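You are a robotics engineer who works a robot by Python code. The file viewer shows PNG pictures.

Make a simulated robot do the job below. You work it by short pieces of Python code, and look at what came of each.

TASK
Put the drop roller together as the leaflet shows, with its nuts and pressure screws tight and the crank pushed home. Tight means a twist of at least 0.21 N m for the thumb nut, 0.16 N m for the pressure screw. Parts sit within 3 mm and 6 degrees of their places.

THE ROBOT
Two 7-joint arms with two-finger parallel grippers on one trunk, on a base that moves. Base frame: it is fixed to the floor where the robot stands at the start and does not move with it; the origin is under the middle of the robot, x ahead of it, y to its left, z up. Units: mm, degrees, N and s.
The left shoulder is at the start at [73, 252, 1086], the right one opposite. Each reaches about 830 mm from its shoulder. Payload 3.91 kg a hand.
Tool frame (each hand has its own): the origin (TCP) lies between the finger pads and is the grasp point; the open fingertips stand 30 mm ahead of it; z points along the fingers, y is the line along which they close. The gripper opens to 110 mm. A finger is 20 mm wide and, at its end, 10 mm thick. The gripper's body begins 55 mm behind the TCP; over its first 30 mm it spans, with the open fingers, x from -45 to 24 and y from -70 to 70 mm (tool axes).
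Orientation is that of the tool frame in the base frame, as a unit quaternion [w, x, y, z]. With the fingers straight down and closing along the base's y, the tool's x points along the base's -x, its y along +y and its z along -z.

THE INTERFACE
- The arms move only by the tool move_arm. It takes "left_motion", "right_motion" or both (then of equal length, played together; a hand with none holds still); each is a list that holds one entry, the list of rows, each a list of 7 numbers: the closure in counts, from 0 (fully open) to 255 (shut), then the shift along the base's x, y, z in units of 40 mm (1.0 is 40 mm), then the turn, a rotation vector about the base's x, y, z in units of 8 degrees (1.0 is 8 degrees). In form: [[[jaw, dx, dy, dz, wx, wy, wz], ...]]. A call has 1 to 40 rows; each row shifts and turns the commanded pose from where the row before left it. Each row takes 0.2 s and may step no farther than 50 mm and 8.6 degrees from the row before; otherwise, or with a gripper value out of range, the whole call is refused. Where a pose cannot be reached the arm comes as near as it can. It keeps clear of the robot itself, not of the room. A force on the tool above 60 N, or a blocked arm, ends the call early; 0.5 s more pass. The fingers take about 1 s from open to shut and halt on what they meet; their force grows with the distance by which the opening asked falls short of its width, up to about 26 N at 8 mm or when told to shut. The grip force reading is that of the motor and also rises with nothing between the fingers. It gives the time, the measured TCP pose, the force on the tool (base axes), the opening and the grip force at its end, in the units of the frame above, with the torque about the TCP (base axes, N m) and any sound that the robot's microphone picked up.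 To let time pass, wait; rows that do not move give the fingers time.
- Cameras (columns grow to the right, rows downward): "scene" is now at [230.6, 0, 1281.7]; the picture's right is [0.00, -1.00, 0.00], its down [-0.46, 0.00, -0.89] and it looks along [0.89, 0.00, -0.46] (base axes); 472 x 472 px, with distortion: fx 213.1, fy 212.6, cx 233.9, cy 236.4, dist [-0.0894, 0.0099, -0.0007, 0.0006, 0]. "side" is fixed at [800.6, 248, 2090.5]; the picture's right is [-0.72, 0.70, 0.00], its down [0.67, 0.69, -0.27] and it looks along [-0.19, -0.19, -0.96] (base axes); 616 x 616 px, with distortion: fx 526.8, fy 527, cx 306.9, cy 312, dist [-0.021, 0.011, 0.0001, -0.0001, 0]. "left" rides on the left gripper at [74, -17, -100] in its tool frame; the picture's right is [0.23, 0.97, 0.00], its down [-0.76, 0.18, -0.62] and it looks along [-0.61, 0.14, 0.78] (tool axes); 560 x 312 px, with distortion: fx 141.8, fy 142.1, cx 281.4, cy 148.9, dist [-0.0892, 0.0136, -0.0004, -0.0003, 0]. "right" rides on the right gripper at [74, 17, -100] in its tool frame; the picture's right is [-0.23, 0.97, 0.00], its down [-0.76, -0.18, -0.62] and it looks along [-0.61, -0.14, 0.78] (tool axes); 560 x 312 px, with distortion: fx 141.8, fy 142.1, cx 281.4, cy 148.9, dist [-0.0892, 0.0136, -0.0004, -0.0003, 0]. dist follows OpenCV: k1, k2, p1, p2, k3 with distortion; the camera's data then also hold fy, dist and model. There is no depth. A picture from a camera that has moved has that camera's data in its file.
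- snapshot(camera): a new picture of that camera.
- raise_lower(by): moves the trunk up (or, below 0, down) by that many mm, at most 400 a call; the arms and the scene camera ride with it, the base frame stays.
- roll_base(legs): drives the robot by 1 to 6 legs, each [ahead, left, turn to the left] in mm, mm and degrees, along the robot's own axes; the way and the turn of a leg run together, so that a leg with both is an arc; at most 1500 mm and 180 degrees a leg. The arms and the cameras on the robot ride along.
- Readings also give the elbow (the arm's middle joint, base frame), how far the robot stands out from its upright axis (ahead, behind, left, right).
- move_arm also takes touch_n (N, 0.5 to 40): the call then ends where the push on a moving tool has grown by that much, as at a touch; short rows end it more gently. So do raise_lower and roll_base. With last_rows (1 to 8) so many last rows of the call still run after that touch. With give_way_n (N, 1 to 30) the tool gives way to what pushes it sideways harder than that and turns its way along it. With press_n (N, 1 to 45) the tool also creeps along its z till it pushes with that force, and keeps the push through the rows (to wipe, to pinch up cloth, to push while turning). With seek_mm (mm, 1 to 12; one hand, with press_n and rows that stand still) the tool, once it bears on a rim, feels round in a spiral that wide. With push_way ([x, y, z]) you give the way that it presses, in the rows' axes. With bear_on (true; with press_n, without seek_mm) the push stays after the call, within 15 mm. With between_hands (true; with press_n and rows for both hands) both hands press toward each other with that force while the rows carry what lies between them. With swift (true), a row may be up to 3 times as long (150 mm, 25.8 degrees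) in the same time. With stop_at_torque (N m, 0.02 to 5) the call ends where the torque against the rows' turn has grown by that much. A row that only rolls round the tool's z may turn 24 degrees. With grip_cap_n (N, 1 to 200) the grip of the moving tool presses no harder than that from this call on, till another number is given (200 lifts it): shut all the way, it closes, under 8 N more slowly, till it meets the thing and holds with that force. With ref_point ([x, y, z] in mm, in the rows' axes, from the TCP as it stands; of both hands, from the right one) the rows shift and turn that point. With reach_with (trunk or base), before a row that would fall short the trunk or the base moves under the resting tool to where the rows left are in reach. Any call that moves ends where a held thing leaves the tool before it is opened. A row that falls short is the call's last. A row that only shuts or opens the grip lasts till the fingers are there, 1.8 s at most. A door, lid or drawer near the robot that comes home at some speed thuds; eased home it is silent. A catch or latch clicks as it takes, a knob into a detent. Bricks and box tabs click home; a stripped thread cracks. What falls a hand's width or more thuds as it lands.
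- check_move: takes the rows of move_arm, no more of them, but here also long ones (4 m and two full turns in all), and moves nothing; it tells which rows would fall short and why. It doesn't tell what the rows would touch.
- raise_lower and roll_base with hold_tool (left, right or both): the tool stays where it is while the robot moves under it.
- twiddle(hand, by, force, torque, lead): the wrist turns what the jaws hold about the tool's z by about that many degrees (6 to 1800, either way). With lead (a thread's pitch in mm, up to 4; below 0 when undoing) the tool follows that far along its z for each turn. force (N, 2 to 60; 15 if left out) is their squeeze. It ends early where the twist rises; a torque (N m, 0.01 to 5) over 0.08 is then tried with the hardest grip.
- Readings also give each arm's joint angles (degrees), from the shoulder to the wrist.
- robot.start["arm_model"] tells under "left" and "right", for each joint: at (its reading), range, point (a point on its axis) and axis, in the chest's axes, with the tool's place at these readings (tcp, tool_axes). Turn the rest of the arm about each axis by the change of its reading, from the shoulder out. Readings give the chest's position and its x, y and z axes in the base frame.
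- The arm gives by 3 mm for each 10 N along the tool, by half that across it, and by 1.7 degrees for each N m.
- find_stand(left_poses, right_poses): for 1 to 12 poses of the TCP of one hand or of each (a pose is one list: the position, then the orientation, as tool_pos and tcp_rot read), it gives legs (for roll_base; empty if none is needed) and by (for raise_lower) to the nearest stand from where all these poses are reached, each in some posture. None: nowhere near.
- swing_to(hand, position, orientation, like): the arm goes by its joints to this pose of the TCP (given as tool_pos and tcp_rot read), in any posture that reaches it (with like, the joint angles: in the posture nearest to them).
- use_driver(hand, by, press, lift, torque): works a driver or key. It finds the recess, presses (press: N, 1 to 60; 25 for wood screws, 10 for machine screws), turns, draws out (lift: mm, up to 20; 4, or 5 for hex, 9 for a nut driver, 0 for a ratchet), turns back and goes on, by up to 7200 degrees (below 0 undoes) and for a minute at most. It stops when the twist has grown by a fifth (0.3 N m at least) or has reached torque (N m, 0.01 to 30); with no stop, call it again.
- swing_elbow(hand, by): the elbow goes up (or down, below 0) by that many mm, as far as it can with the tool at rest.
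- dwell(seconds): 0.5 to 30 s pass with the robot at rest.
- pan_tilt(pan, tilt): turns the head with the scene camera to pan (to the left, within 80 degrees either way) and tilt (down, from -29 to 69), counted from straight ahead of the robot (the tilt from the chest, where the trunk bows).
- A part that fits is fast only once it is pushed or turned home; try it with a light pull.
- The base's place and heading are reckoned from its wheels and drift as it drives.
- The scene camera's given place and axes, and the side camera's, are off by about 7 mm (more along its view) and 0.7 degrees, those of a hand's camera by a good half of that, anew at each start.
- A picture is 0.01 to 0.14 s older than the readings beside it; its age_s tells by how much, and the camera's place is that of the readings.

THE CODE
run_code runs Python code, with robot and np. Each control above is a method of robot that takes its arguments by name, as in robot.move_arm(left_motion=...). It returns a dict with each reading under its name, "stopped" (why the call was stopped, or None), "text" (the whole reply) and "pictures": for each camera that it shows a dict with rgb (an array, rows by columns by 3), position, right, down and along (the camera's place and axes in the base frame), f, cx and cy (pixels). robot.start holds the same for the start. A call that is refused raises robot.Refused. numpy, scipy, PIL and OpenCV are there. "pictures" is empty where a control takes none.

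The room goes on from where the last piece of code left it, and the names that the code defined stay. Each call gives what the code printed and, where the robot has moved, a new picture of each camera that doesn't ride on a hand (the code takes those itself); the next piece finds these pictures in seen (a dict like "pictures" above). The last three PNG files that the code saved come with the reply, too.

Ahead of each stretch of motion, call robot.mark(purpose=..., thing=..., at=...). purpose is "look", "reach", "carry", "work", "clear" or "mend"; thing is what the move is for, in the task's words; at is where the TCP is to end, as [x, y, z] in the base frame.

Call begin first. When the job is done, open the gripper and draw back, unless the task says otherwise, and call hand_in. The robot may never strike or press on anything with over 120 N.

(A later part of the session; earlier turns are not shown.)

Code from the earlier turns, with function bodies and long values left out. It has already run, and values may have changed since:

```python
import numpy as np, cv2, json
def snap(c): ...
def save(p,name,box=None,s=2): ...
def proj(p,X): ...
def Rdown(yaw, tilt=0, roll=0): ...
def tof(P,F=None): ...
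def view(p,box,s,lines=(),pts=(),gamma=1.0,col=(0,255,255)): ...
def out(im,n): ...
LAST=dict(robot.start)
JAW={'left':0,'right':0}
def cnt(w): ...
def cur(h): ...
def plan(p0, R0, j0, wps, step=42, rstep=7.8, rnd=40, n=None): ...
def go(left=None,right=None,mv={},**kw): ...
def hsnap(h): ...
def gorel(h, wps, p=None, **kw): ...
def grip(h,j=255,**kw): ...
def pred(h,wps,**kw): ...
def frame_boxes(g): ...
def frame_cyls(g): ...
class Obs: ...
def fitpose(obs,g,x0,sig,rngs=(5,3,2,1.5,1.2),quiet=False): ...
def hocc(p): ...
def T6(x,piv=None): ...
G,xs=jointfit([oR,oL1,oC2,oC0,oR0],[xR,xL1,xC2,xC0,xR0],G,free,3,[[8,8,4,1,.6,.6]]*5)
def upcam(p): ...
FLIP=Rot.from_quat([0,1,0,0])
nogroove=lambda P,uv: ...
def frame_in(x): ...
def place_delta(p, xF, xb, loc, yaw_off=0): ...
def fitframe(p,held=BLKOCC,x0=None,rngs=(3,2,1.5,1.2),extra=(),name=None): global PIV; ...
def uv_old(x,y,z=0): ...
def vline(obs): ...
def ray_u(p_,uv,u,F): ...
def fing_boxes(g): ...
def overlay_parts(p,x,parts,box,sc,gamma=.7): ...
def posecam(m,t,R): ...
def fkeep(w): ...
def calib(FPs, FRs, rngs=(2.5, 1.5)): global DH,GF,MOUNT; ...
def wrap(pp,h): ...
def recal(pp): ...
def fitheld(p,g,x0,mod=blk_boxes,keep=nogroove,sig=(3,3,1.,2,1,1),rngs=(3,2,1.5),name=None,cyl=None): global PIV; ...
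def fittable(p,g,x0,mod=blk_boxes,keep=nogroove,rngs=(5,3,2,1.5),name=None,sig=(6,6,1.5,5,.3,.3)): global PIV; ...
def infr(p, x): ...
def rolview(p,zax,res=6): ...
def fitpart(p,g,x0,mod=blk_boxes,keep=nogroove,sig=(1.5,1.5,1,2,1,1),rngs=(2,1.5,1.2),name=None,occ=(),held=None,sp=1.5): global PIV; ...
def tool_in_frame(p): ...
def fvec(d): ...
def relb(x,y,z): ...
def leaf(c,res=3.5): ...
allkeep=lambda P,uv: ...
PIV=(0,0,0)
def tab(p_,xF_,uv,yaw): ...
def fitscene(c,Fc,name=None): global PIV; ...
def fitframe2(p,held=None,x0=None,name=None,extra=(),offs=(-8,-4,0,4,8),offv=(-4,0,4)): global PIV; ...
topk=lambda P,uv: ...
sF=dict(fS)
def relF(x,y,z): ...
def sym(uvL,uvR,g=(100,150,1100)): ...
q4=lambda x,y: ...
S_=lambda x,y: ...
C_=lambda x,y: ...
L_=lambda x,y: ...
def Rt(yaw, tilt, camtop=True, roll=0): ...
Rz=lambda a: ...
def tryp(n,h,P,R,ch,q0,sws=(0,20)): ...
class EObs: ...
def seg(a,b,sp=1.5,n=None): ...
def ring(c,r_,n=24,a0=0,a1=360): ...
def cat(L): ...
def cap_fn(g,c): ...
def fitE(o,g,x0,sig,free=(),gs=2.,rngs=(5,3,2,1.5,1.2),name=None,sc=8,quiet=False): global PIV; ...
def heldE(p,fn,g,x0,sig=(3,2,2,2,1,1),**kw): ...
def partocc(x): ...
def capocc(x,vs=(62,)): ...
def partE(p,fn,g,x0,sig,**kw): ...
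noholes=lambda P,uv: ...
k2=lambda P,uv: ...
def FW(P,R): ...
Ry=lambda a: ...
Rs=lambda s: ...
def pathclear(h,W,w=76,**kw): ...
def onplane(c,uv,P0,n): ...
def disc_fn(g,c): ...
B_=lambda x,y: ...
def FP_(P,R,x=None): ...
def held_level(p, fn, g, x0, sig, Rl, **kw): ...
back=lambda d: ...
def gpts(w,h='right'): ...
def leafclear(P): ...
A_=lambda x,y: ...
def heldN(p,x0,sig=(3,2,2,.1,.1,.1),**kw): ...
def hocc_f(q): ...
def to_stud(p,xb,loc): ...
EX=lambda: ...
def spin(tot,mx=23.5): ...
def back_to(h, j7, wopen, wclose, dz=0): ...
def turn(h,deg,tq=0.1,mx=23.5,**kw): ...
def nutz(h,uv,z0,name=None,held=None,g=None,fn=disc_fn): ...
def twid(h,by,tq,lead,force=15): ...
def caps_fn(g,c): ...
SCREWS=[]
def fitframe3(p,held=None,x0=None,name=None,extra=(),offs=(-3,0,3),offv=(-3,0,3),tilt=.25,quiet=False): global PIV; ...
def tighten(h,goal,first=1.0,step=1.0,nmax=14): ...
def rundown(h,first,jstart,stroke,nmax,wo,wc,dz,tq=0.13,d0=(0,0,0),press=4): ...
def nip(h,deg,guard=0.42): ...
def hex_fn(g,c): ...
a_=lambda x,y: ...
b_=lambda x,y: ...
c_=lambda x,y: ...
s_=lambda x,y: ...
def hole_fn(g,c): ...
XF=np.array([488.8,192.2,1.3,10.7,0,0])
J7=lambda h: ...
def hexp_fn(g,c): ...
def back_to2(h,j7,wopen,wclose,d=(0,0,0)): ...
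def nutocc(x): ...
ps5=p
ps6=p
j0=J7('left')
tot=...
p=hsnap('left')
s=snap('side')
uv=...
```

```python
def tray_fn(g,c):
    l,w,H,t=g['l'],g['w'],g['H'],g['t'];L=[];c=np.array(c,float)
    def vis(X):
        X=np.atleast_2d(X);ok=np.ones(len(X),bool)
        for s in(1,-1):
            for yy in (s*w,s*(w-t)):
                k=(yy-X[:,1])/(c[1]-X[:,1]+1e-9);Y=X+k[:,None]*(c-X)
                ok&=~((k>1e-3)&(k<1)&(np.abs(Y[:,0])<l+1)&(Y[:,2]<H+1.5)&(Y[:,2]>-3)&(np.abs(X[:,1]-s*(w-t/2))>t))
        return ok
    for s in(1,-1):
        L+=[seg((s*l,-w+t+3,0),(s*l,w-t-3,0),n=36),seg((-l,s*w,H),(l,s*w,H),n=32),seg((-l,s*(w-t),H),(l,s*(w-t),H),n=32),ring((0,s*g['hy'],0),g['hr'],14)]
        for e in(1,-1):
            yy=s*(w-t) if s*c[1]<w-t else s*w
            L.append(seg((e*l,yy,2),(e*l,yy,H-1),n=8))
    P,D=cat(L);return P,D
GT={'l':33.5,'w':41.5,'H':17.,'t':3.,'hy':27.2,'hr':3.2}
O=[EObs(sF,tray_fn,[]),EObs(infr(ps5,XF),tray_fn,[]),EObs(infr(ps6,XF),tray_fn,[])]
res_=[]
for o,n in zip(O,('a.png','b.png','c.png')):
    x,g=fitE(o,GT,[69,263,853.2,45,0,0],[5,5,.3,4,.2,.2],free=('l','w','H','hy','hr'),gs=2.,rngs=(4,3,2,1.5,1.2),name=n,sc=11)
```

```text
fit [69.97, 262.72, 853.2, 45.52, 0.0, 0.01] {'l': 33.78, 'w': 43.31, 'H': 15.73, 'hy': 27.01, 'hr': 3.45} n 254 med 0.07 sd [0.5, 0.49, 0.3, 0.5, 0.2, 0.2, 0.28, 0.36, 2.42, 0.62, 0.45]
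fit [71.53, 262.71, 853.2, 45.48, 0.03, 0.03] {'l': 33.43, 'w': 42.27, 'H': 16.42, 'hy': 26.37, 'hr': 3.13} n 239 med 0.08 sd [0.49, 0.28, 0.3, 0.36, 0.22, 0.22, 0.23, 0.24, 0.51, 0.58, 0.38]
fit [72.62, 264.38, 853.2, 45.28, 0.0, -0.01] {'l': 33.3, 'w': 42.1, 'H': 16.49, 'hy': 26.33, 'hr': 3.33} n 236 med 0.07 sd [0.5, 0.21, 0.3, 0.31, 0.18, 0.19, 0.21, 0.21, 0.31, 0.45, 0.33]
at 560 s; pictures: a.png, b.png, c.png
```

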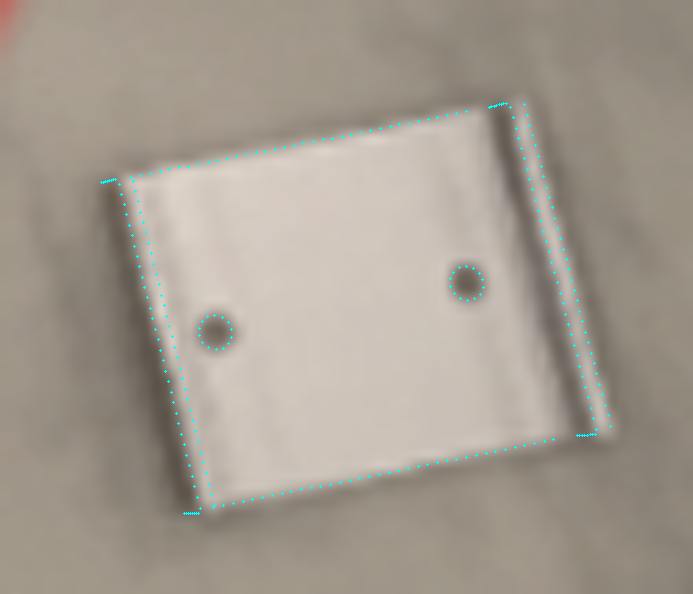

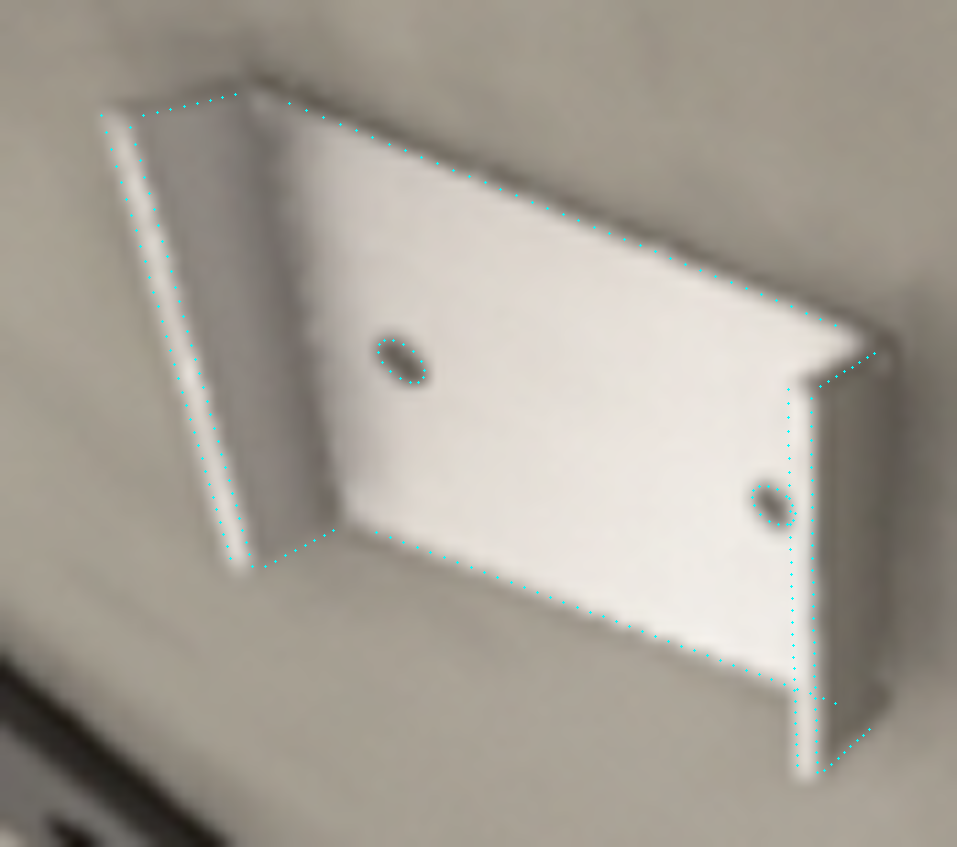

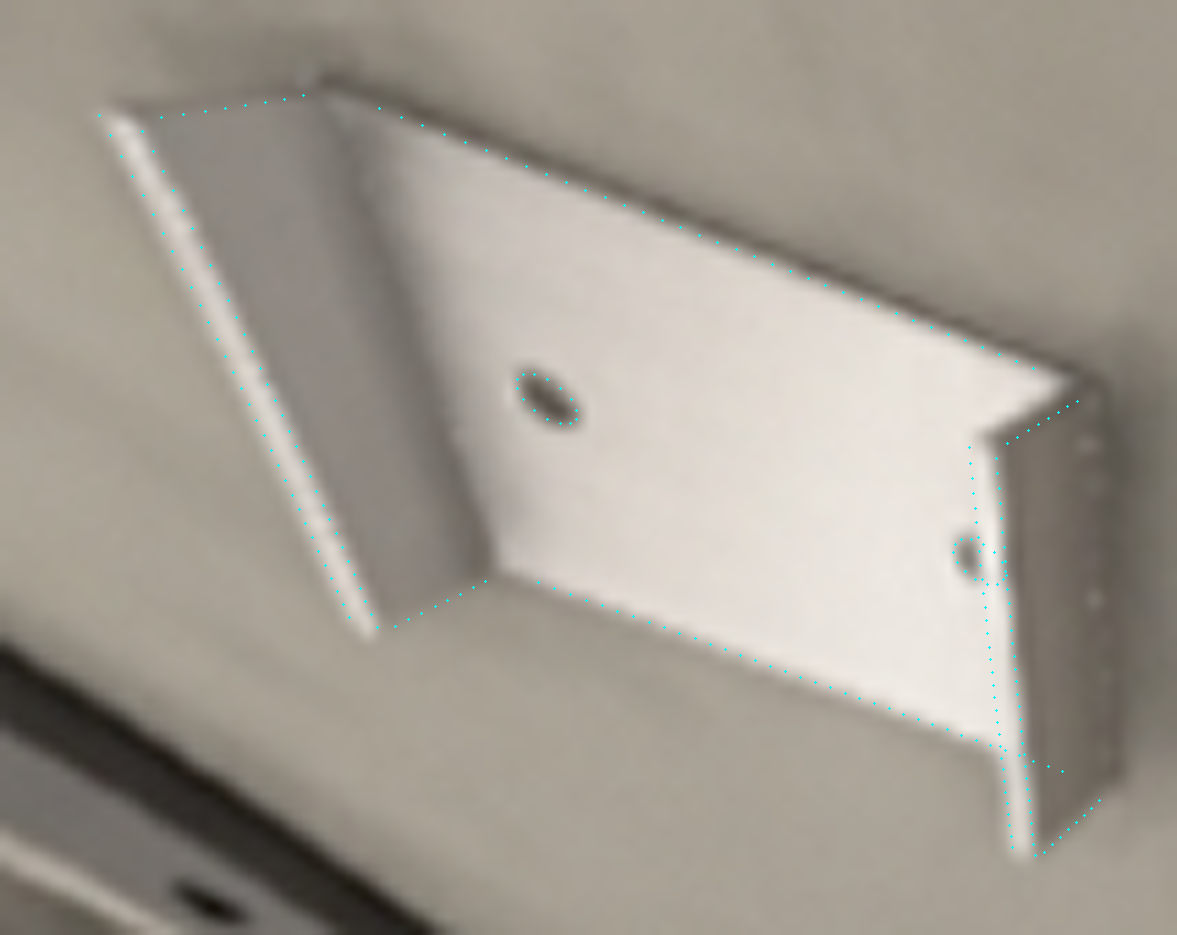

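```python
GT.update(l=33.6,w=42.6,H=16.5,t=2.8,hy=27.0,hr=3.3)
p0,R0=cur('left');print(tof(p0))
c1=np.array([70.5,263]);e=np.array([np.cos(np.radians(45.4)),np.sin(np.radians(45.4))]);g1=c1+8*e
W=[(p0+[0,0,42],R0,cnt(42)),FP_([45,170,1085],Rdown(41))+(cnt(80),),FP_([g1[0],g1[1]-3,975],Rdown(45.4))+(cnt(100),),FP_([*g1,925],Rdown(45.4))+(cnt(100),)]
Q,E=pred('left',W);print(Q.round());print(E.round());print(pathclear('left',W,100))
W2=W+[FP_([*g1,886],Rdown(45.4)),FP_([g1[0],g1[1]-5,960],Rdown(43)),FP_([125,130,1040],Rdown(15)),FP_([125,0,1030],Rdown(0)),FP_([70,0,1010],Rdown(0)),FP_([70,0,978],Rdown(0))]
Q,E=pred('left',W2);print(Q.round()[-18:]);print(E.round()[-18:])
```

```text
[   2.2   64.7 1070.4]
left elbow v range 264.0 266.0 z min 1272.0 end [-190.5  264.9 1271.8] q end [  53.7   99.8  -74.1   91.   -82.1   58.8 -129. ] margin [108.  35.  73.   8.  82.  30.  43.]
[[  60.  109.  -49.  136.  -81.   82.  -99.]
 [  62.  110.  -47.  133.  -78.   85. -102.]
 [  61.  112.  -51.  127.  -78.   82. -107.]
 [  61.  112.  -54.  121.  -79.   81. -112.]
 [  60.  112.  -57.  116.  -80.   78. -116.]
 [  59.  110.  -61.  111.  -81.   75. -119.]
 [  58.  108.  -65.  105.  -82.   71. -123.]
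 [  57.  106.  -68.   99.  -82.   67. -126.]
 [  55.  103.  -71.   94.  -82.   64. -128.]
 [  54.  101.  -73.   92.  -82.   60. -129.]
 [  54.  100.  -74.   91.  -82.   59. -129.]]
[[-230.  265. 1316.]
 [-238.  265. 1321.]
 [-245.  264. 1325.]
 [-247.  264. 1326.]
 [-243.  265. 1323.]
 [-237.  265. 1318.]
 [-227.  266. 1310.]
 [-216.  266. 1299.]
 [-203.  266. 1286.]
 [-194.  265. 1276.]
 [-190.  265. 1272.]]
[205.8 429.4]
left elbow v range 227.0 266.0 z min 1204.0 end [-120.9  239.2 1209.5] q end [  58.1   82.5  -58.6  124.9 -100.8   83.5 -123.1] margin [105.  35.  71.   8.  63.  22.  38.]
[[  59.  111.  -59.  113.  -80.   77. -118.]
 [  58.  109.  -63.  108.  -81.   72. -121.]
 [  57.  107.  -67.  101.  -82.   68. -125.]
 [  56.  104.  -70.   95.  -82.   65. -128.]
 [  54.  100.  -74.   91.  -82.   59. -129.]
 [  52.   97.  -76.   89.  -83.   55. -129.]
 [  54.  100.  -74.   92.  -82.   59. -130.]
 [  56.  102.  -70.   95.  -83.   64. -130.]
 [  57.  101.  -66.   99.  -85.   70. -131.]
 [  59.   99.  -62.  102.  -87.   75. -132.]
 [  61.   95.  -57.  105.  -89.   82. -134.]
 [  63.   91.  -55.  107.  -91.   87. -134.]
 [  64.   86.  -54.  110.  -93.   90. -132.]
 [  65.   81.  -54.  113.  -95.   92. -130.]
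 [  65.   78.  -54.  117.  -96.   93. -128.]
 [  62.   82.  -56.  124.  -97.   89. -124.]
 [  59.   83.  -58.  125.  -99.   85. -123.]
 [  58.   83.  -59.  125. -101.   84. -123.]]
[[-241.  265. 1321.]
 [-231.  266. 1313.]
 [-219.  266. 1302.]
 [-205.  266. 1288.]
 [-192.  265. 1273.]
 [-180.  263. 1259.]
 [-191.  265. 1273.]
 [-199.  266. 1282.]
 [-196.  265. 1280.]
 [-186.  264. 1272.]
 [-170.  260. 1260.]
 [-152.  254. 1246.]
 [-132.  246. 1231.]
 [-110.  234. 1214.]
 [ -99.  227. 1204.]
 [-117.  238. 1214.]
 [-122.  240. 1213.]
 [-121.  239. 1210.]]
at 560 s; pictures: none, as the robot has not moved
```

```python
robot.mark(purpose='clear',thing='pressure screw',at=(p0+[0,0,40]).round().tolist())
r=grip('left',cnt(40),show=False)
robot.mark(purpose='reach',thing='tray',at=W[-1][0].round().tolist())
r=go(left=W)
p=hsnap('left');pt1=p;save(p,'b.png',None,2);print(tof(p['tp']));p['xF']=XF.copy()
x,g=partE(p,tray_fn,GT,[70.5,263,853.2,45.4,0,0],[4,4,1,3,.2,.2],free=('l','w','H','hy','hr','t'),gs=.7,name='a.png',sc=11)
```

```text
t 563.5 stopped: None
  left pos [514.3 470.3 925.4] uvz [ 76.7 268.5 925.4] yaw,roll,tilt [56.2  0.1 -0.2] F [0.2, -0.1, 0.0] T [0.02, -0.02, 0.0] w 100.3 0.0
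    q [52.0, 99.9, -72.7, 90.8, -81.6, 58.8, -129.1] elbow uvz [-186.4  265.5 1273.9]
   {"left joints allow a turn about the tool's z of": [40.0, -300.0], 'stops so far': 1}
[ 75.8 270.5 924.7]
fit [70.18, 264.17, 853.22, 45.53, -0.02, -0.0] {'l': 33.51, 'w': 43.04, 'H': 14.7, 'hy': 26.75, 'hr': 3.57, 't': 3.0} n 252 med 0.09 sd [0.24, 0.39, 0.97, 0.21, 0.21, 0.2, 0.24, 0.54, 1.7, 0.37, 0.24, 0.21]
at 564 s; pictures: scene, side, b.png, a.png
```

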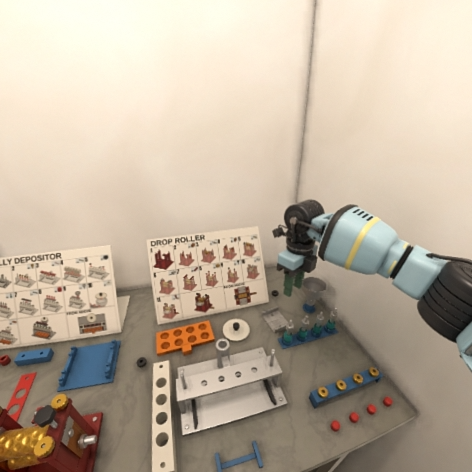

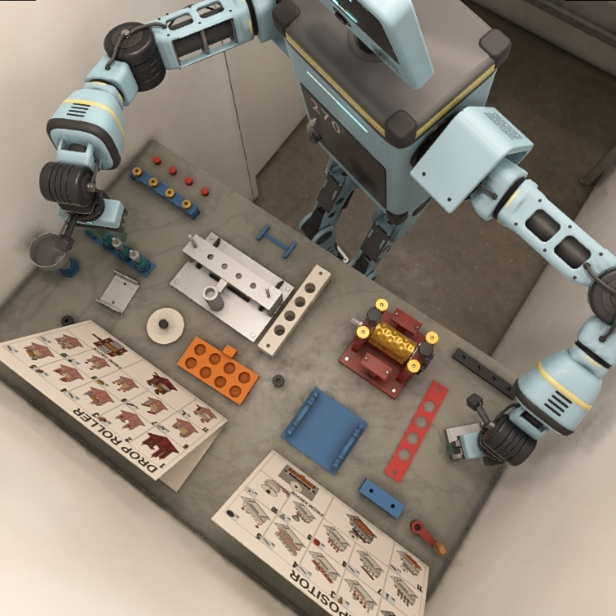

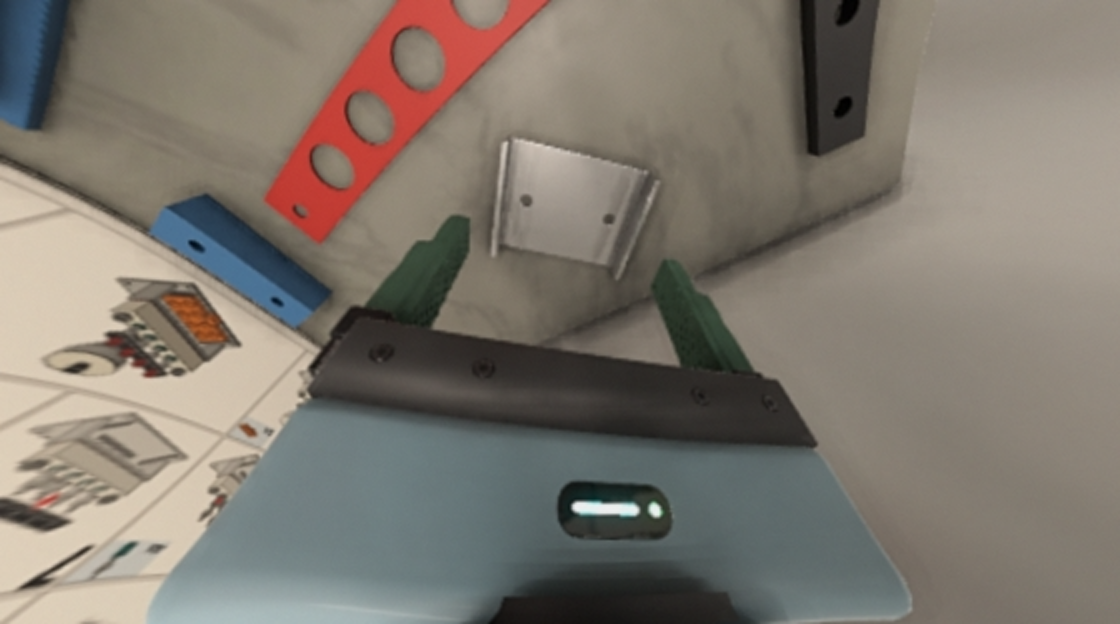

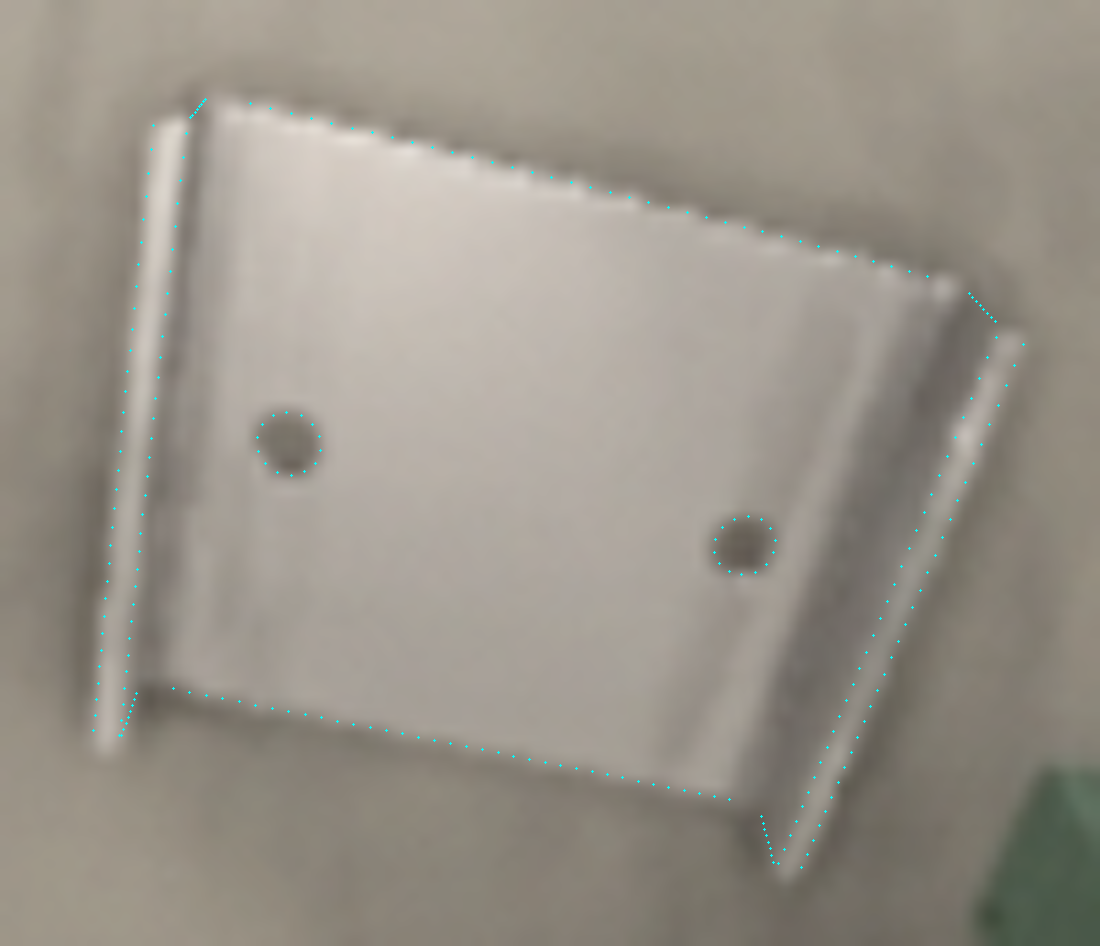

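```python
e=np.array([np.cos(np.radians(x[3])),np.sin(np.radians(x[3]))]);g1=x[:2]+8*e
T=FP_([*g1,885],Rdown(x[3]))
robot.mark(purpose='reach',thing='tray',at=T[0].round().tolist())
r=gorel('left',[T+(cnt(97),)],p,step=18,mv=dict(touch_n=10))
if not r['stopped']:
    r=grip('left',255)
p=hsnap('left');pt2=p;save(p,'b.png',(180,40,400,200),5);print(tof(p['tp']))
xb,g=heldE(p,tray_fn,GT,[-8,0,-32,0,0,0],[3,2,2,2,.5,.5],free=('hy','hr','w'),gs=.5,name='a.png',sc=8)
```

```text
t 565.7 stopped: None
  left pos [512.8 470.4 886.6] uvz [ 75.2 268.9 886.6] yaw,roll,tilt [56.2  0.   0.2] F [-0.7, 0.6, 0.3] T [-0.01, -0.04, 0.04] w 98.3 0.1
    q [49.6, 96.4, -75.0, 88.1, -82.6, 53.6, -128.9] elbow uvz [-176.   262.  1255.3]
   {"left joints allow a turn about the tool's z of": [40.0, -300.0], 'stops so far': 1}
t 566.6 stopped: None
  left pos [513.1 470.3 886.6] uvz [ 75.5 268.8 886.6] yaw,roll,tilt [56.2  0.   0.2] F [0.5, 0.4, 0.3] T [-0.03, 0.08, -0.02] w 85.4 26.3
    q [49.6, 96.4, -75.0, 88.1, -82.6, 53.6, -128.9] elbow uvz [-176.   262.  1255.3]
   {'left_mean force': [-0.01, 0.1, 0.33], 'right_mean force': [0.33, -0.05, -0.24], "left joints allow a turn about the tool's z of": [40.0, -300.0], 'stops so far': 1}
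[ 75.4 269.6 886.9]
fit [-7.96, -0.27, -32.35, -0.08, 0.09, 0.02] {'hy': 26.81, 'hr': 3.45, 'w': 42.62} n 238 med 0.16 sd [0.26, 0.14, 0.61, 0.21, 0.43, 0.41, 0.28, 0.17, 0.25]
at 567 s; pictures: scene, side, b.png, a.png
```

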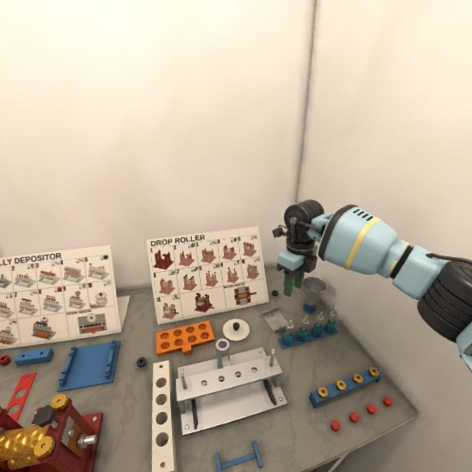

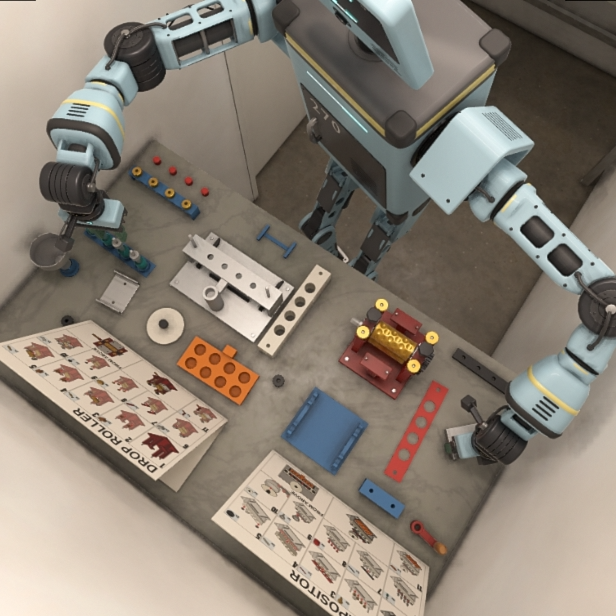

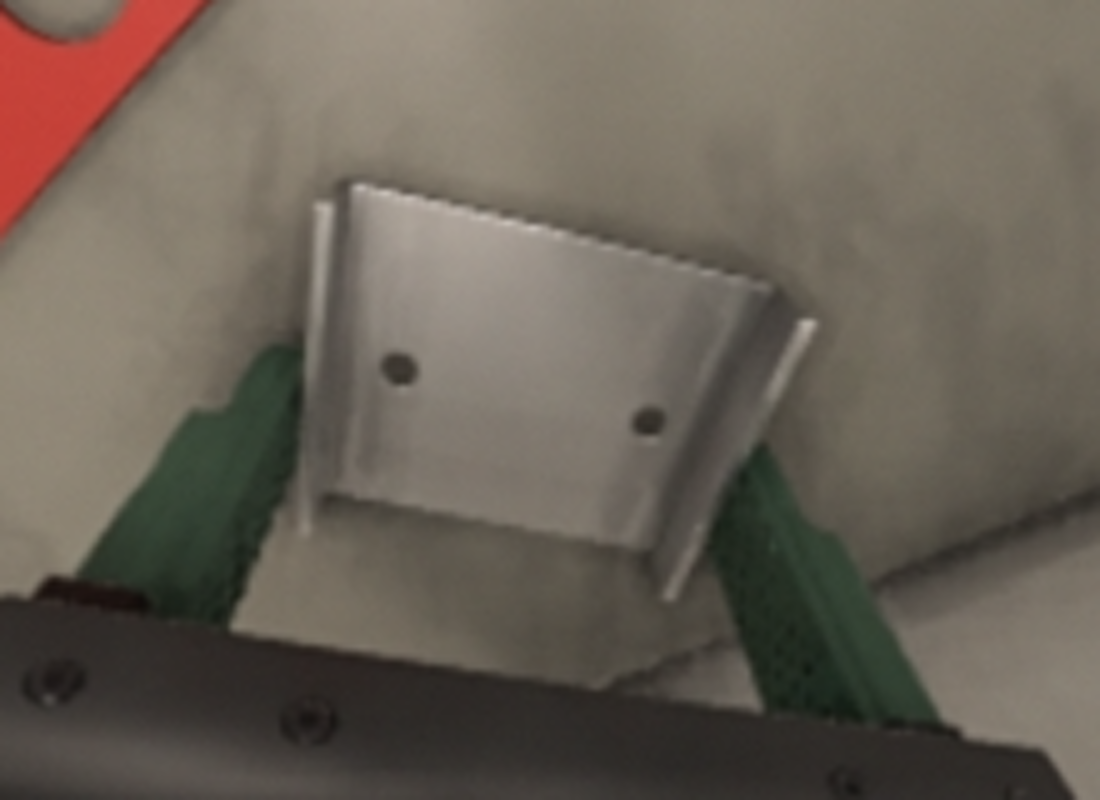

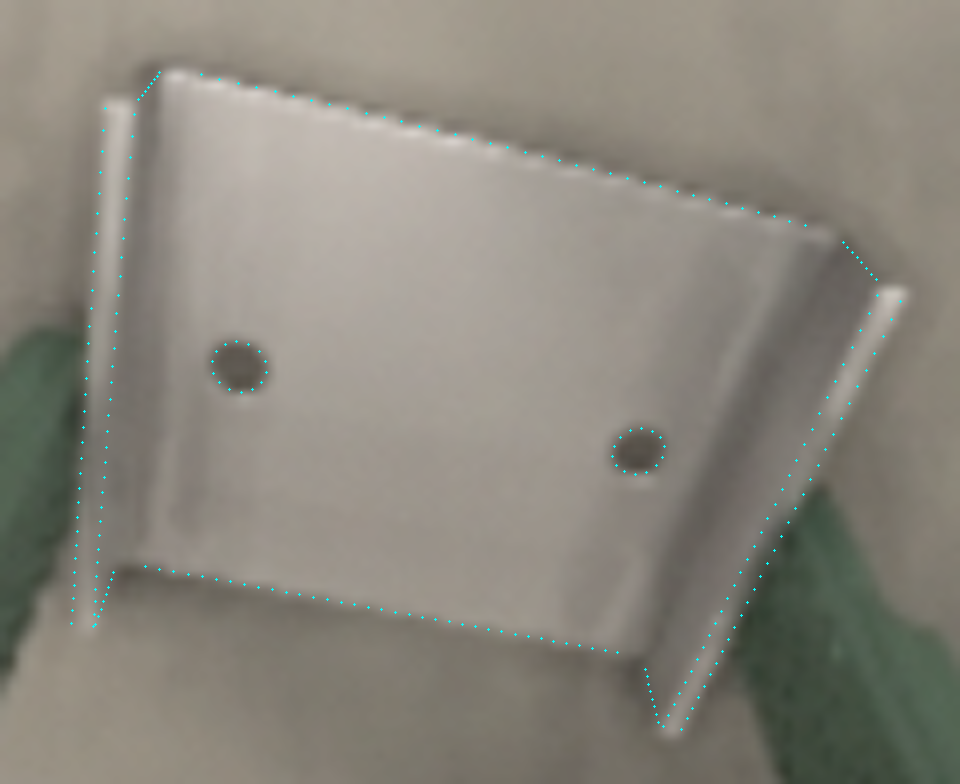

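```python
p0,R0=cur('left')
W=[(p0+[0,0,45],R0),FP_([125,170,1010],Rdown(25)),FP_([132,40,1012],Rdown(3)),FP_([107,0,1002],Rdown(0))]
Q,E=pred('left',W);print(Q.round()[-3:]);print(pathclear('left',W,86))
# clearance of hand and tray to the machine's top parts
MB=np.array([((-50,-76,860),(50,-48,1025)),((-50,48,860),(50,90,1025)),((-17,-79,1025),(17,-45,1053)),((-17,45,1025),(17,79,1053)),((-23,-50,900),(23,50,997)),((46,-34,860),(77,34,950)),((-77,-34,860),(-46,34,950))],float)
def boxd(P,B):
    D=np.maximum(B[None,:,0]-P[:,None],P[:,None]-B[None,:,1]);return np.where((D>0).any(2),np.linalg.norm(np.maximum(D,0),axis=2),D.max(2))
def machclear(h,W,w,extra=None,B=None,**kw):
    P0=gpts(w,h) if extra is None else np.vstack([gpts(w,h),extra]);t,R=frame_in(XF)
    return np.array([boxd(R.inv().apply(p_+R_.apply(P0)-t),MB if B is None else B).min(0) for p_,R_,_ in plan(*cur(h),JAW[h],W,**kw)])
TRP=np.array(np.meshgrid(np.linspace(-25.6,41.6,12),np.linspace(-43,43,12),[16,35.4])).reshape(3,-1).T
print(machclear('left',W,86,TRP).round().min(0))
robot.mark(purpose='carry',thing='tray',at=FP_([70,0,977],Rdown(0))[0].round().tolist())
r=go(left=W)
p=hsnap('left');pt3=p;save(p,'b.png',None,2);print(tof(p['tp']))
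HELD_T=np.array([[(-27,-45,14),(43,45,37)]],float)
xF=fitframe3(p,HELD_T,name='a.png');print(tool_in_frame(p))
xb,g=heldE(p,tray_fn,GT,[-8,0,-32,0,0,0],[3,2,2,2,.5,.5],free=('hy','hr','w'),gs=.5,name='c.png',sc=8)
```

```text
left elbow v range 228.0 265.0 z min 1199.0 end [-101.3  227.7 1199. ] q end [  61.9   78.1  -55.4  118.1  -98.7   89.8 -126.9] margin [108.  47.  73.  26.  65.  25.  40.]
[[  62.   80.  -55.  113.  -97.   89. -131.]
 [  62.   79.  -55.  117.  -98.   90. -128.]
 [  62.   78.  -55.  118.  -99.   90. -127.]]
[200.2 300.5]
[ 16.  16.  34.  45.  42.  17. 113.]
t 569.2 stopped: None
  left pos [ 595.3  211.6 1004.1] uvz [ 108.3   -0.7 1004.1] yaw,roll,tilt [10.7 -0.4  0.1] F [-0.6, 1.8, -2.0] T [-0.02, -0.03, -0.01] w 85.4 26.1
    q [65.2, 78.5, -58.9, 118.1, -98.1, 88.9, -126.9] elbow uvz [ -99.3  230.  1204. ]
   {"left joints allow a turn about the tool's z of": [40.0, -300.0], 'stops so far': 1}
[ 106.5   -0.2 1004.1]
fit [487.4, 195.34, 0.27, 10.22, -0.22, -0.67] n 239 med px 0.21 sd [0.17, 0.16, 0.32, 0.11, 0.21, 0.19]
(array([ 107.4,   -2.9, 1003.4]), array([0.5, 0.1, 0.4]))
fit [-8.14, -0.32, -31.97, -0.29, 0.07, -0.15] {'hy': 26.89, 'hr': 3.85, 'w': 42.52} n 247 med 0.16 sd [0.25, 0.14, 0.58, 0.2, 0.4, 0.56, 0.29, 0.22, 0.24]
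at 569 s; pictures: scene, side, b.png, a.png, c.png
```

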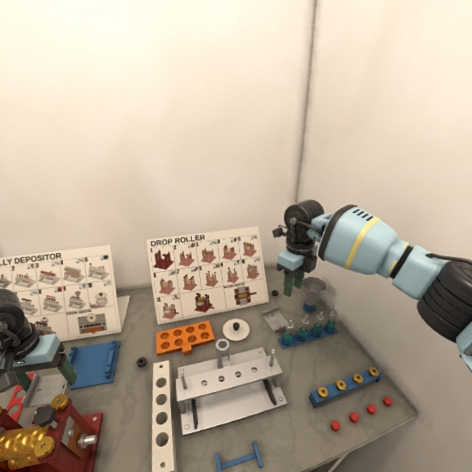

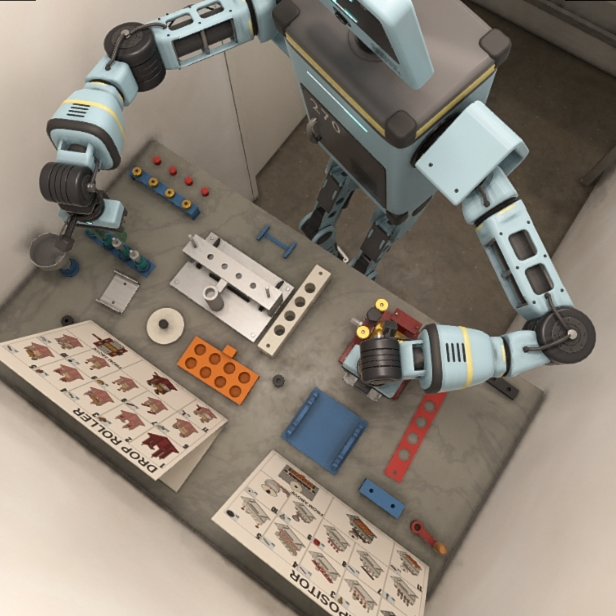

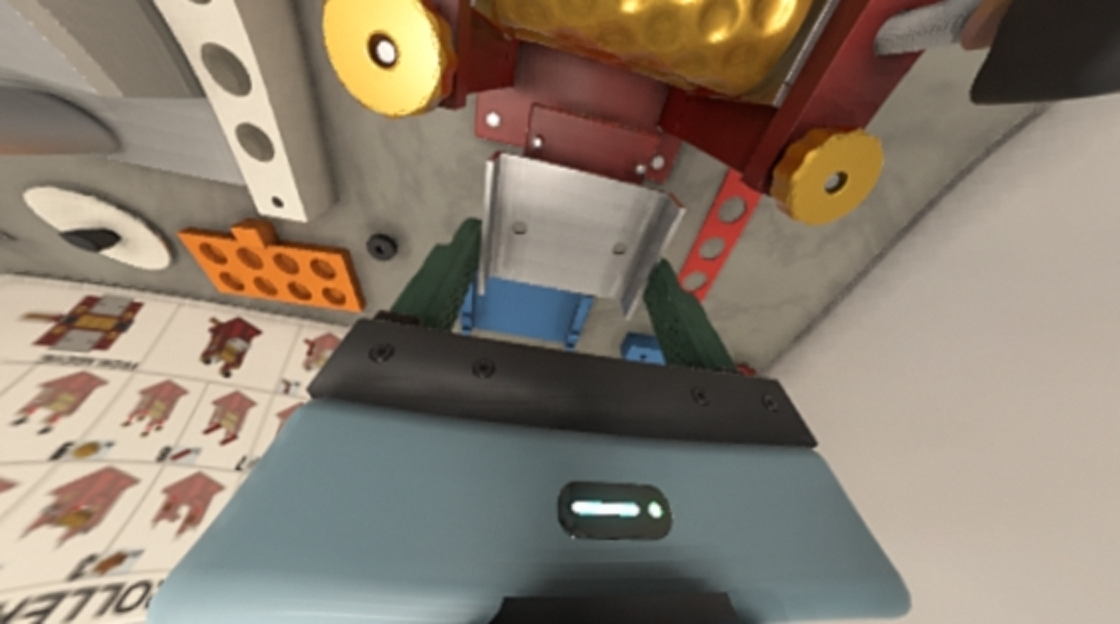

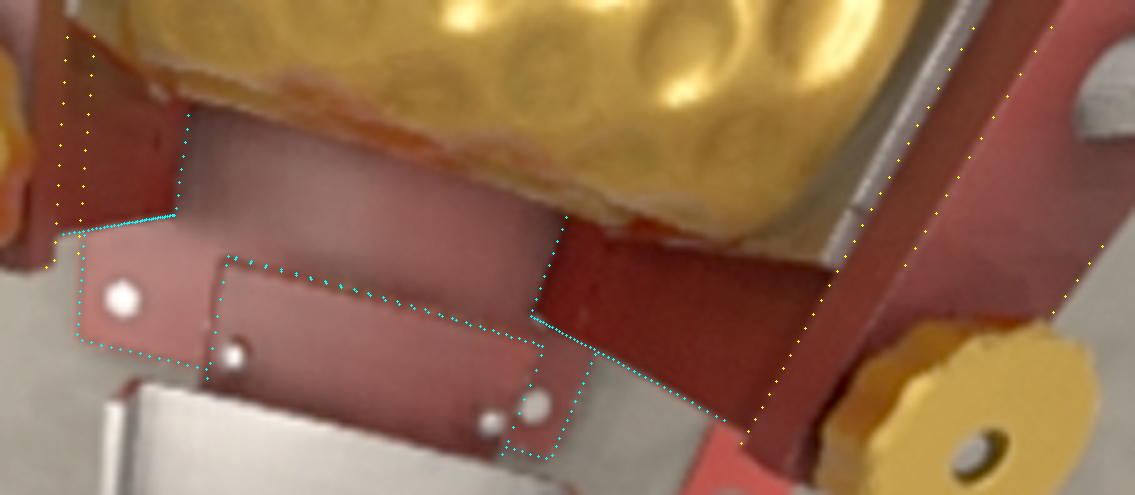

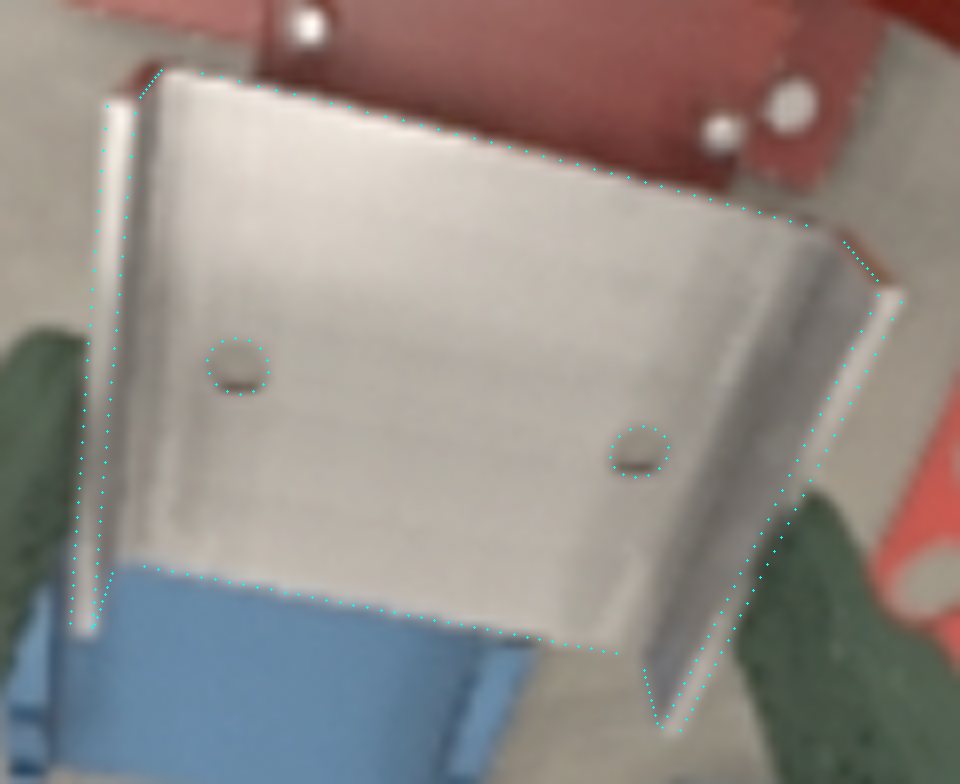

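```python
print(G)
p=hsnap('left');pt3=p
def nuts_fn(g,c):
    L=[]
    for a,b in ((35.9,62),(35.9,-62),(-35.9,62),(-35.9,-62)):
        P,D=ring((a,b,1021.4),14.0,36);n=(P-[a,b,1021.4])/14;k=((np.array(c)-P)*n).sum(1)<8;L.append((P[k],D[k]))
    return cat(L)
def fitframe4(p,held=None,x0=None,name=None,extra=(),offs=(-2,0,2),offv=(-2,0,2),tilt=.2,quiet=False,sc=None):
    global PIV;PIV=(0,0,980)
    x0=np.array(XF if x0 is None else x0,float);oc0=hocc(p)+([(p['tp'],p['tR'],held)] if held is not None else [])+list(extra);oc=oc0+nutocc(XF)
    t,R=frame_in(XF);so=[(t,R,nutocc(XF)[0][2][4:])]
    O=[Obs(p,frame_boxes,frame_cyls,oc+EX()),EObs(p,caps_fn,oc,wt=.6),EObs(p,nuts_fn,oc0+so,wt=.8)];best=[];sg=[5,5,3,1,tilt,tilt]
    for du in offs:
        for dv in offv:
            xx=x0.copy();xx[:3]+=Rz(x0[3]).apply([du,dv,0])
            x=fitpose(O,G,xx,sg,rngs=(3,2,1.2),quiet=True)
            best.append((float(sum((np.abs(o.res(G,*T6(x)))<1.5).sum() for o in O)),x))
    best.sort(key=lambda a:-a[0]);xx=best[0][1].copy();xx[4:]=0
    if not quiet: print([(b[0],b[1].round(1).tolist()) for b in best[:4]])
    x=fitpose(O,G,xx,sg,rngs=(2,1.5,1.2),quiet=quiet);p['xF']=x
    if name:
        uv=np.vstack([proj(p,T6(x)[0]+T6(x)[1].apply(o.pts(G,T6(x)[1].inv().apply(p['position']-T6(x)[0]))))[o.vis] for o in O])
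        box=np.r_[np.maximum(uv.min(0)-8,0),np.minimum(uv.max(0)+8,[560,312])].astype(int);sc=sc or int(min(1500/(box[2]-box[0]),1100/(box[3]-box[1])))
        im=O[0].draw(G,*T6(x),box=box,sc=sc);im=O[1].draw(G,*T6(x),box=box,sc=sc,im=im,col=(255,255,0));out(O[2].draw(G,*T6(x),box=box,sc=sc,im=im,col=(0,0,255)),name)
    return x
xF=fitframe4(p,HELD_T,name='a.png');print(tool_in_frame(p))
for nm,xx in(('b.png',xF),('c.png',XF)):
    c=infr(p,xx)
    out(view(c,(230,40,350,110),10,pts=[(61.8,s*27.2,z) for s in(1,-1) for z in(941.7,950)],lines=[((46.4,-33.7,941.7),(46.4,33.7,941.7)),((46.4,-33.7,941.7),(77,-33.7,941.7)),((46.4,33.7,941.7),(77,33.7,941.7))],gamma=.8),nm)
```

```text
{'su': 70.37459939136747, 'sv': 66.00811371181902, 'zs': 863.2379829930285, 'bu': 84.51589293415765, 'bv': 79.65610234611009, 'zb': 860.1666359776387, 'pi': 16.59576593619962, 'po': 45.3519141880016, 'vc': 62.0, 'w': 7.366819476253392, 'zp': 995.1541502172639, 'stu': 35.8828756958039, 'zst': 1021.3619935644061, 'bi': 46.350511402481864, 'bo': 77.12621535489718, 'bw': 33.7074314073825, 'zbr': 941.6695961069935, 'pu': 61.84762658281264, 'pv': 27.220325395018747, 'zpin': 950.1530318997028, 'zsill': 905.5, 'zt': 850.1594747823667, 'sr': 2.567944278383521, 'cu': 7.866142763086085, 'cv': 11.29635739027409, 'ccu': 62.14914851607254, 'bt': 4.0}
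[(216.0, [488.1, 193.1, 2.8, 10.7, -0.1, -0.1]), (213.0, [488.1, 193.2, 2.8, 10.7, -0.1, -0.1]), (212.0, [488.1, 193.2, 2.8, 10.7, -0.1, -0.1]), (211.0, [488.1, 193.1, 2.8, 10.6, -0.1, -0.1])]
fit [488.09, 193.16, 2.82, 10.66, -0.1, -0.1] n 271 med px 0.18 sd [0.11, 0.16, 0.17, 0.09, 0.12, 0.14]
(array([ 107.1,   -1.2, 1001.1]), array([ 0. ,  0. , -0.2]))
at 569 s; pictures: a.png, b.png, c.png
```

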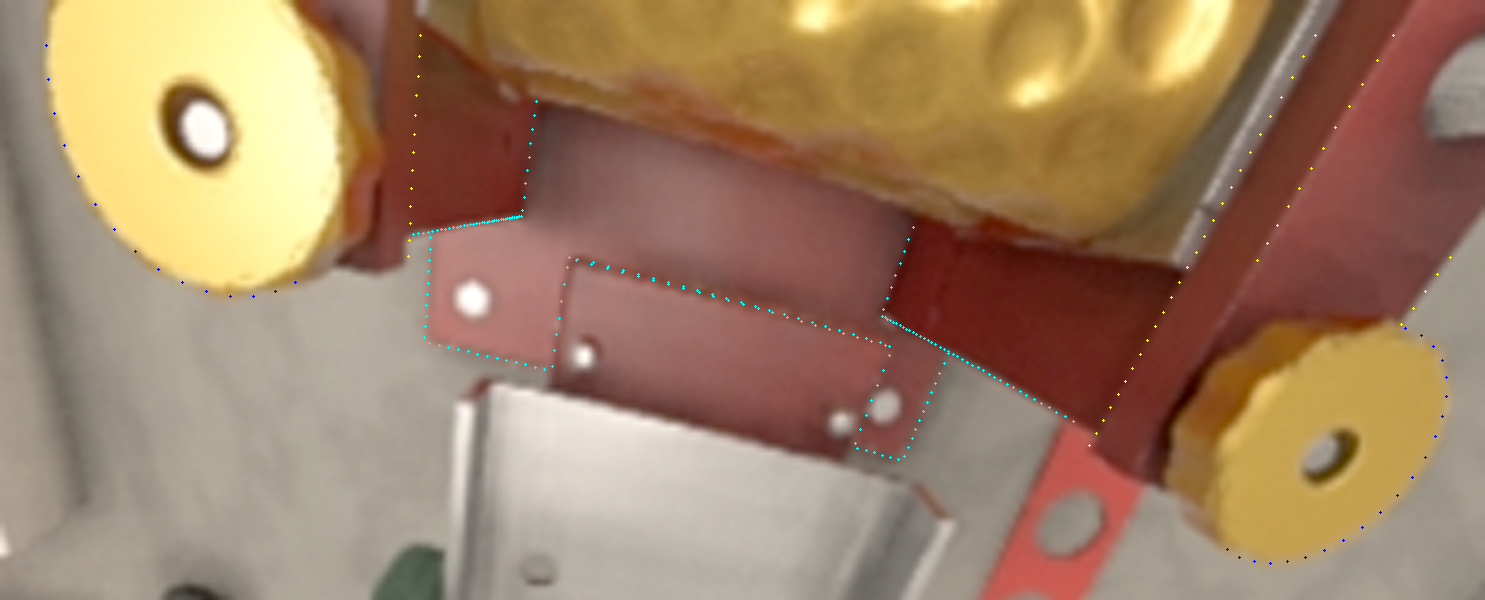

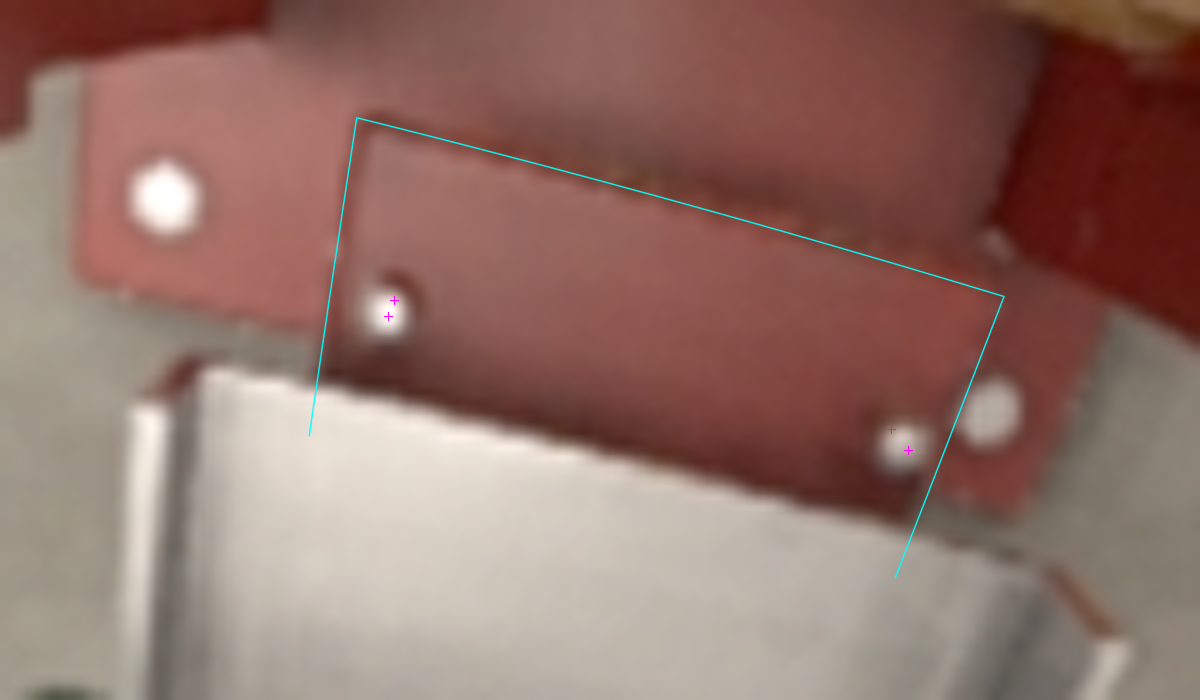

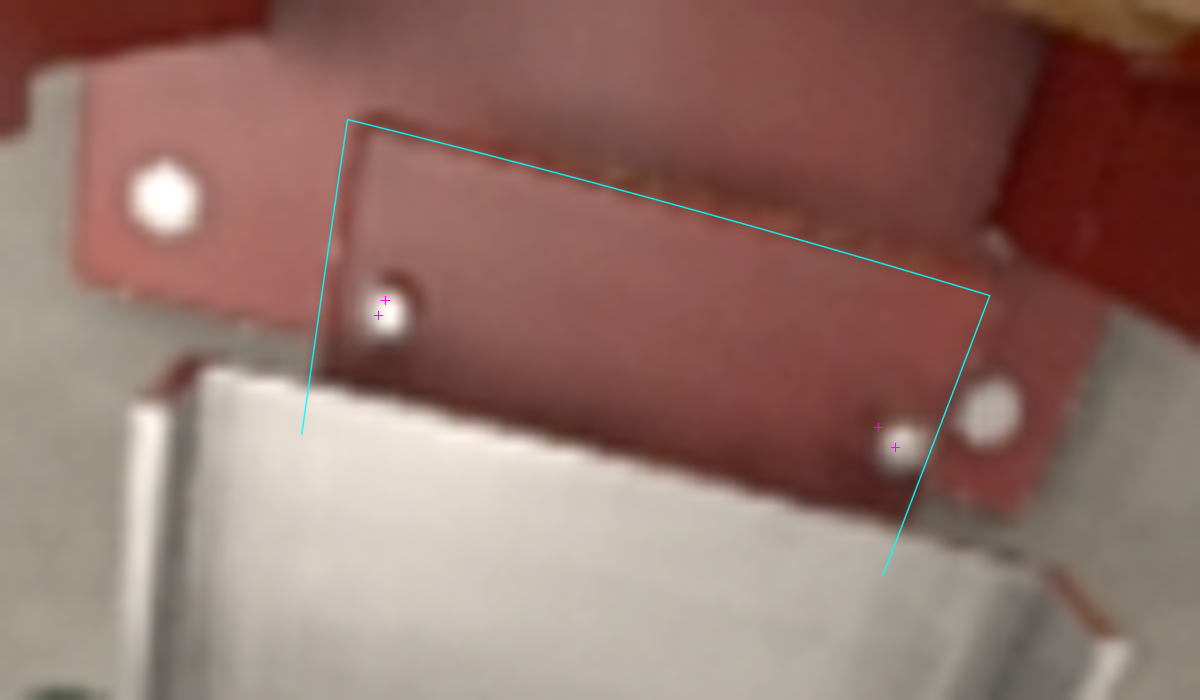

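```python
xb=np.array([-8.05,-0.3,-32.2,-0.2,0,0])
def tray_target(p,uc,zfloor,xb,yaw0=0,vc=0):
    # tool pose (base) that puts the held tray's floor centre at (uc,vc,zfloor) of the fitted frame
    t,R=frame_in(p['xF']);Rt_=Rz(p['xF'][3])*Rdown(yaw0-xb[3])
    return t+R.apply([uc,vc,zfloor])-(Rt_*FLIP).apply(xb[:3]),Rt_
T=tray_target(p,61.6,957.5,xb,vc=-0.2);print(T[0]-p['tp'])
r=gorel('left',[T],p,step=14,mv=dict(touch_n=6))
p=hsnap('left');pt4=p;save(p,'b.png',(180,30,400,190),6)
xF=fitframe4(p,HELD_T,name='a.png');print(tool_in_frame(p))
xb2,g=heldE(p,tray_fn,GT,[-8,0,-32,0,0,0],[3,2,2,2,.5,.5],free=('hy','hr','w'),gs=.5)
print(tray_target(p,61.6,957.5,xb,vc=-0.2)[0]-p['tp'])
```

```text
[-36.9  -5.7 -11.5]
t 571.1 stopped: None
  left pos [557.3 206.7 992.1] uvz [ 70.    1.5 992.1] yaw,roll,tilt [10.8  0.1  0. ] F [-1.1, -0.2, -2.3] T [0.01, -0.01, 0.02] w 85.4 26.3
    q [61.8, 83.3, -60.1, 125.5, -99.1, 84.9, -123.1] elbow uvz [-118.9  238.8 1214. ]
   {"left joints allow a turn about the tool's z of": [50.0, -290.0], 'stops so far': 1}
[(225.0, [488.4, 190.7, 1.9, 10.8, 0.0, -0.0]), (224.0, [488.4, 190.7, 1.9, 10.8, 0.0, -0.0]), (223.0, [488.4, 190.7, 1.9, 10.8, 0.0, -0.0]), (223.0, [488.4, 190.7, 1.9, 10.8, 0.0, -0.0])]
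fit [488.36, 190.68, 1.84, 10.76, 0.0, -0.02] n 244 med px 0.17 sd [0.14, 0.09, 0.14, 0.09, 0.11, 0.14]
(array([ 69.5,   1.1, 989.5]), array([ 0. , -0. ,  0.2]))
fit [-8.19, -0.33, -31.89, 0.02, 0.03, 0.24] {'hy': 26.89, 'hr': 3.21, 'w': 42.52} n 228 med 0.17 sd [0.26, 0.15, 0.61, 0.26, 0.43, 0.79, 0.31, 0.21, 0.24]
[ 0.3 -0.9  0.2]
at 571 s; pictures: scene, side, b.png, a.png
```

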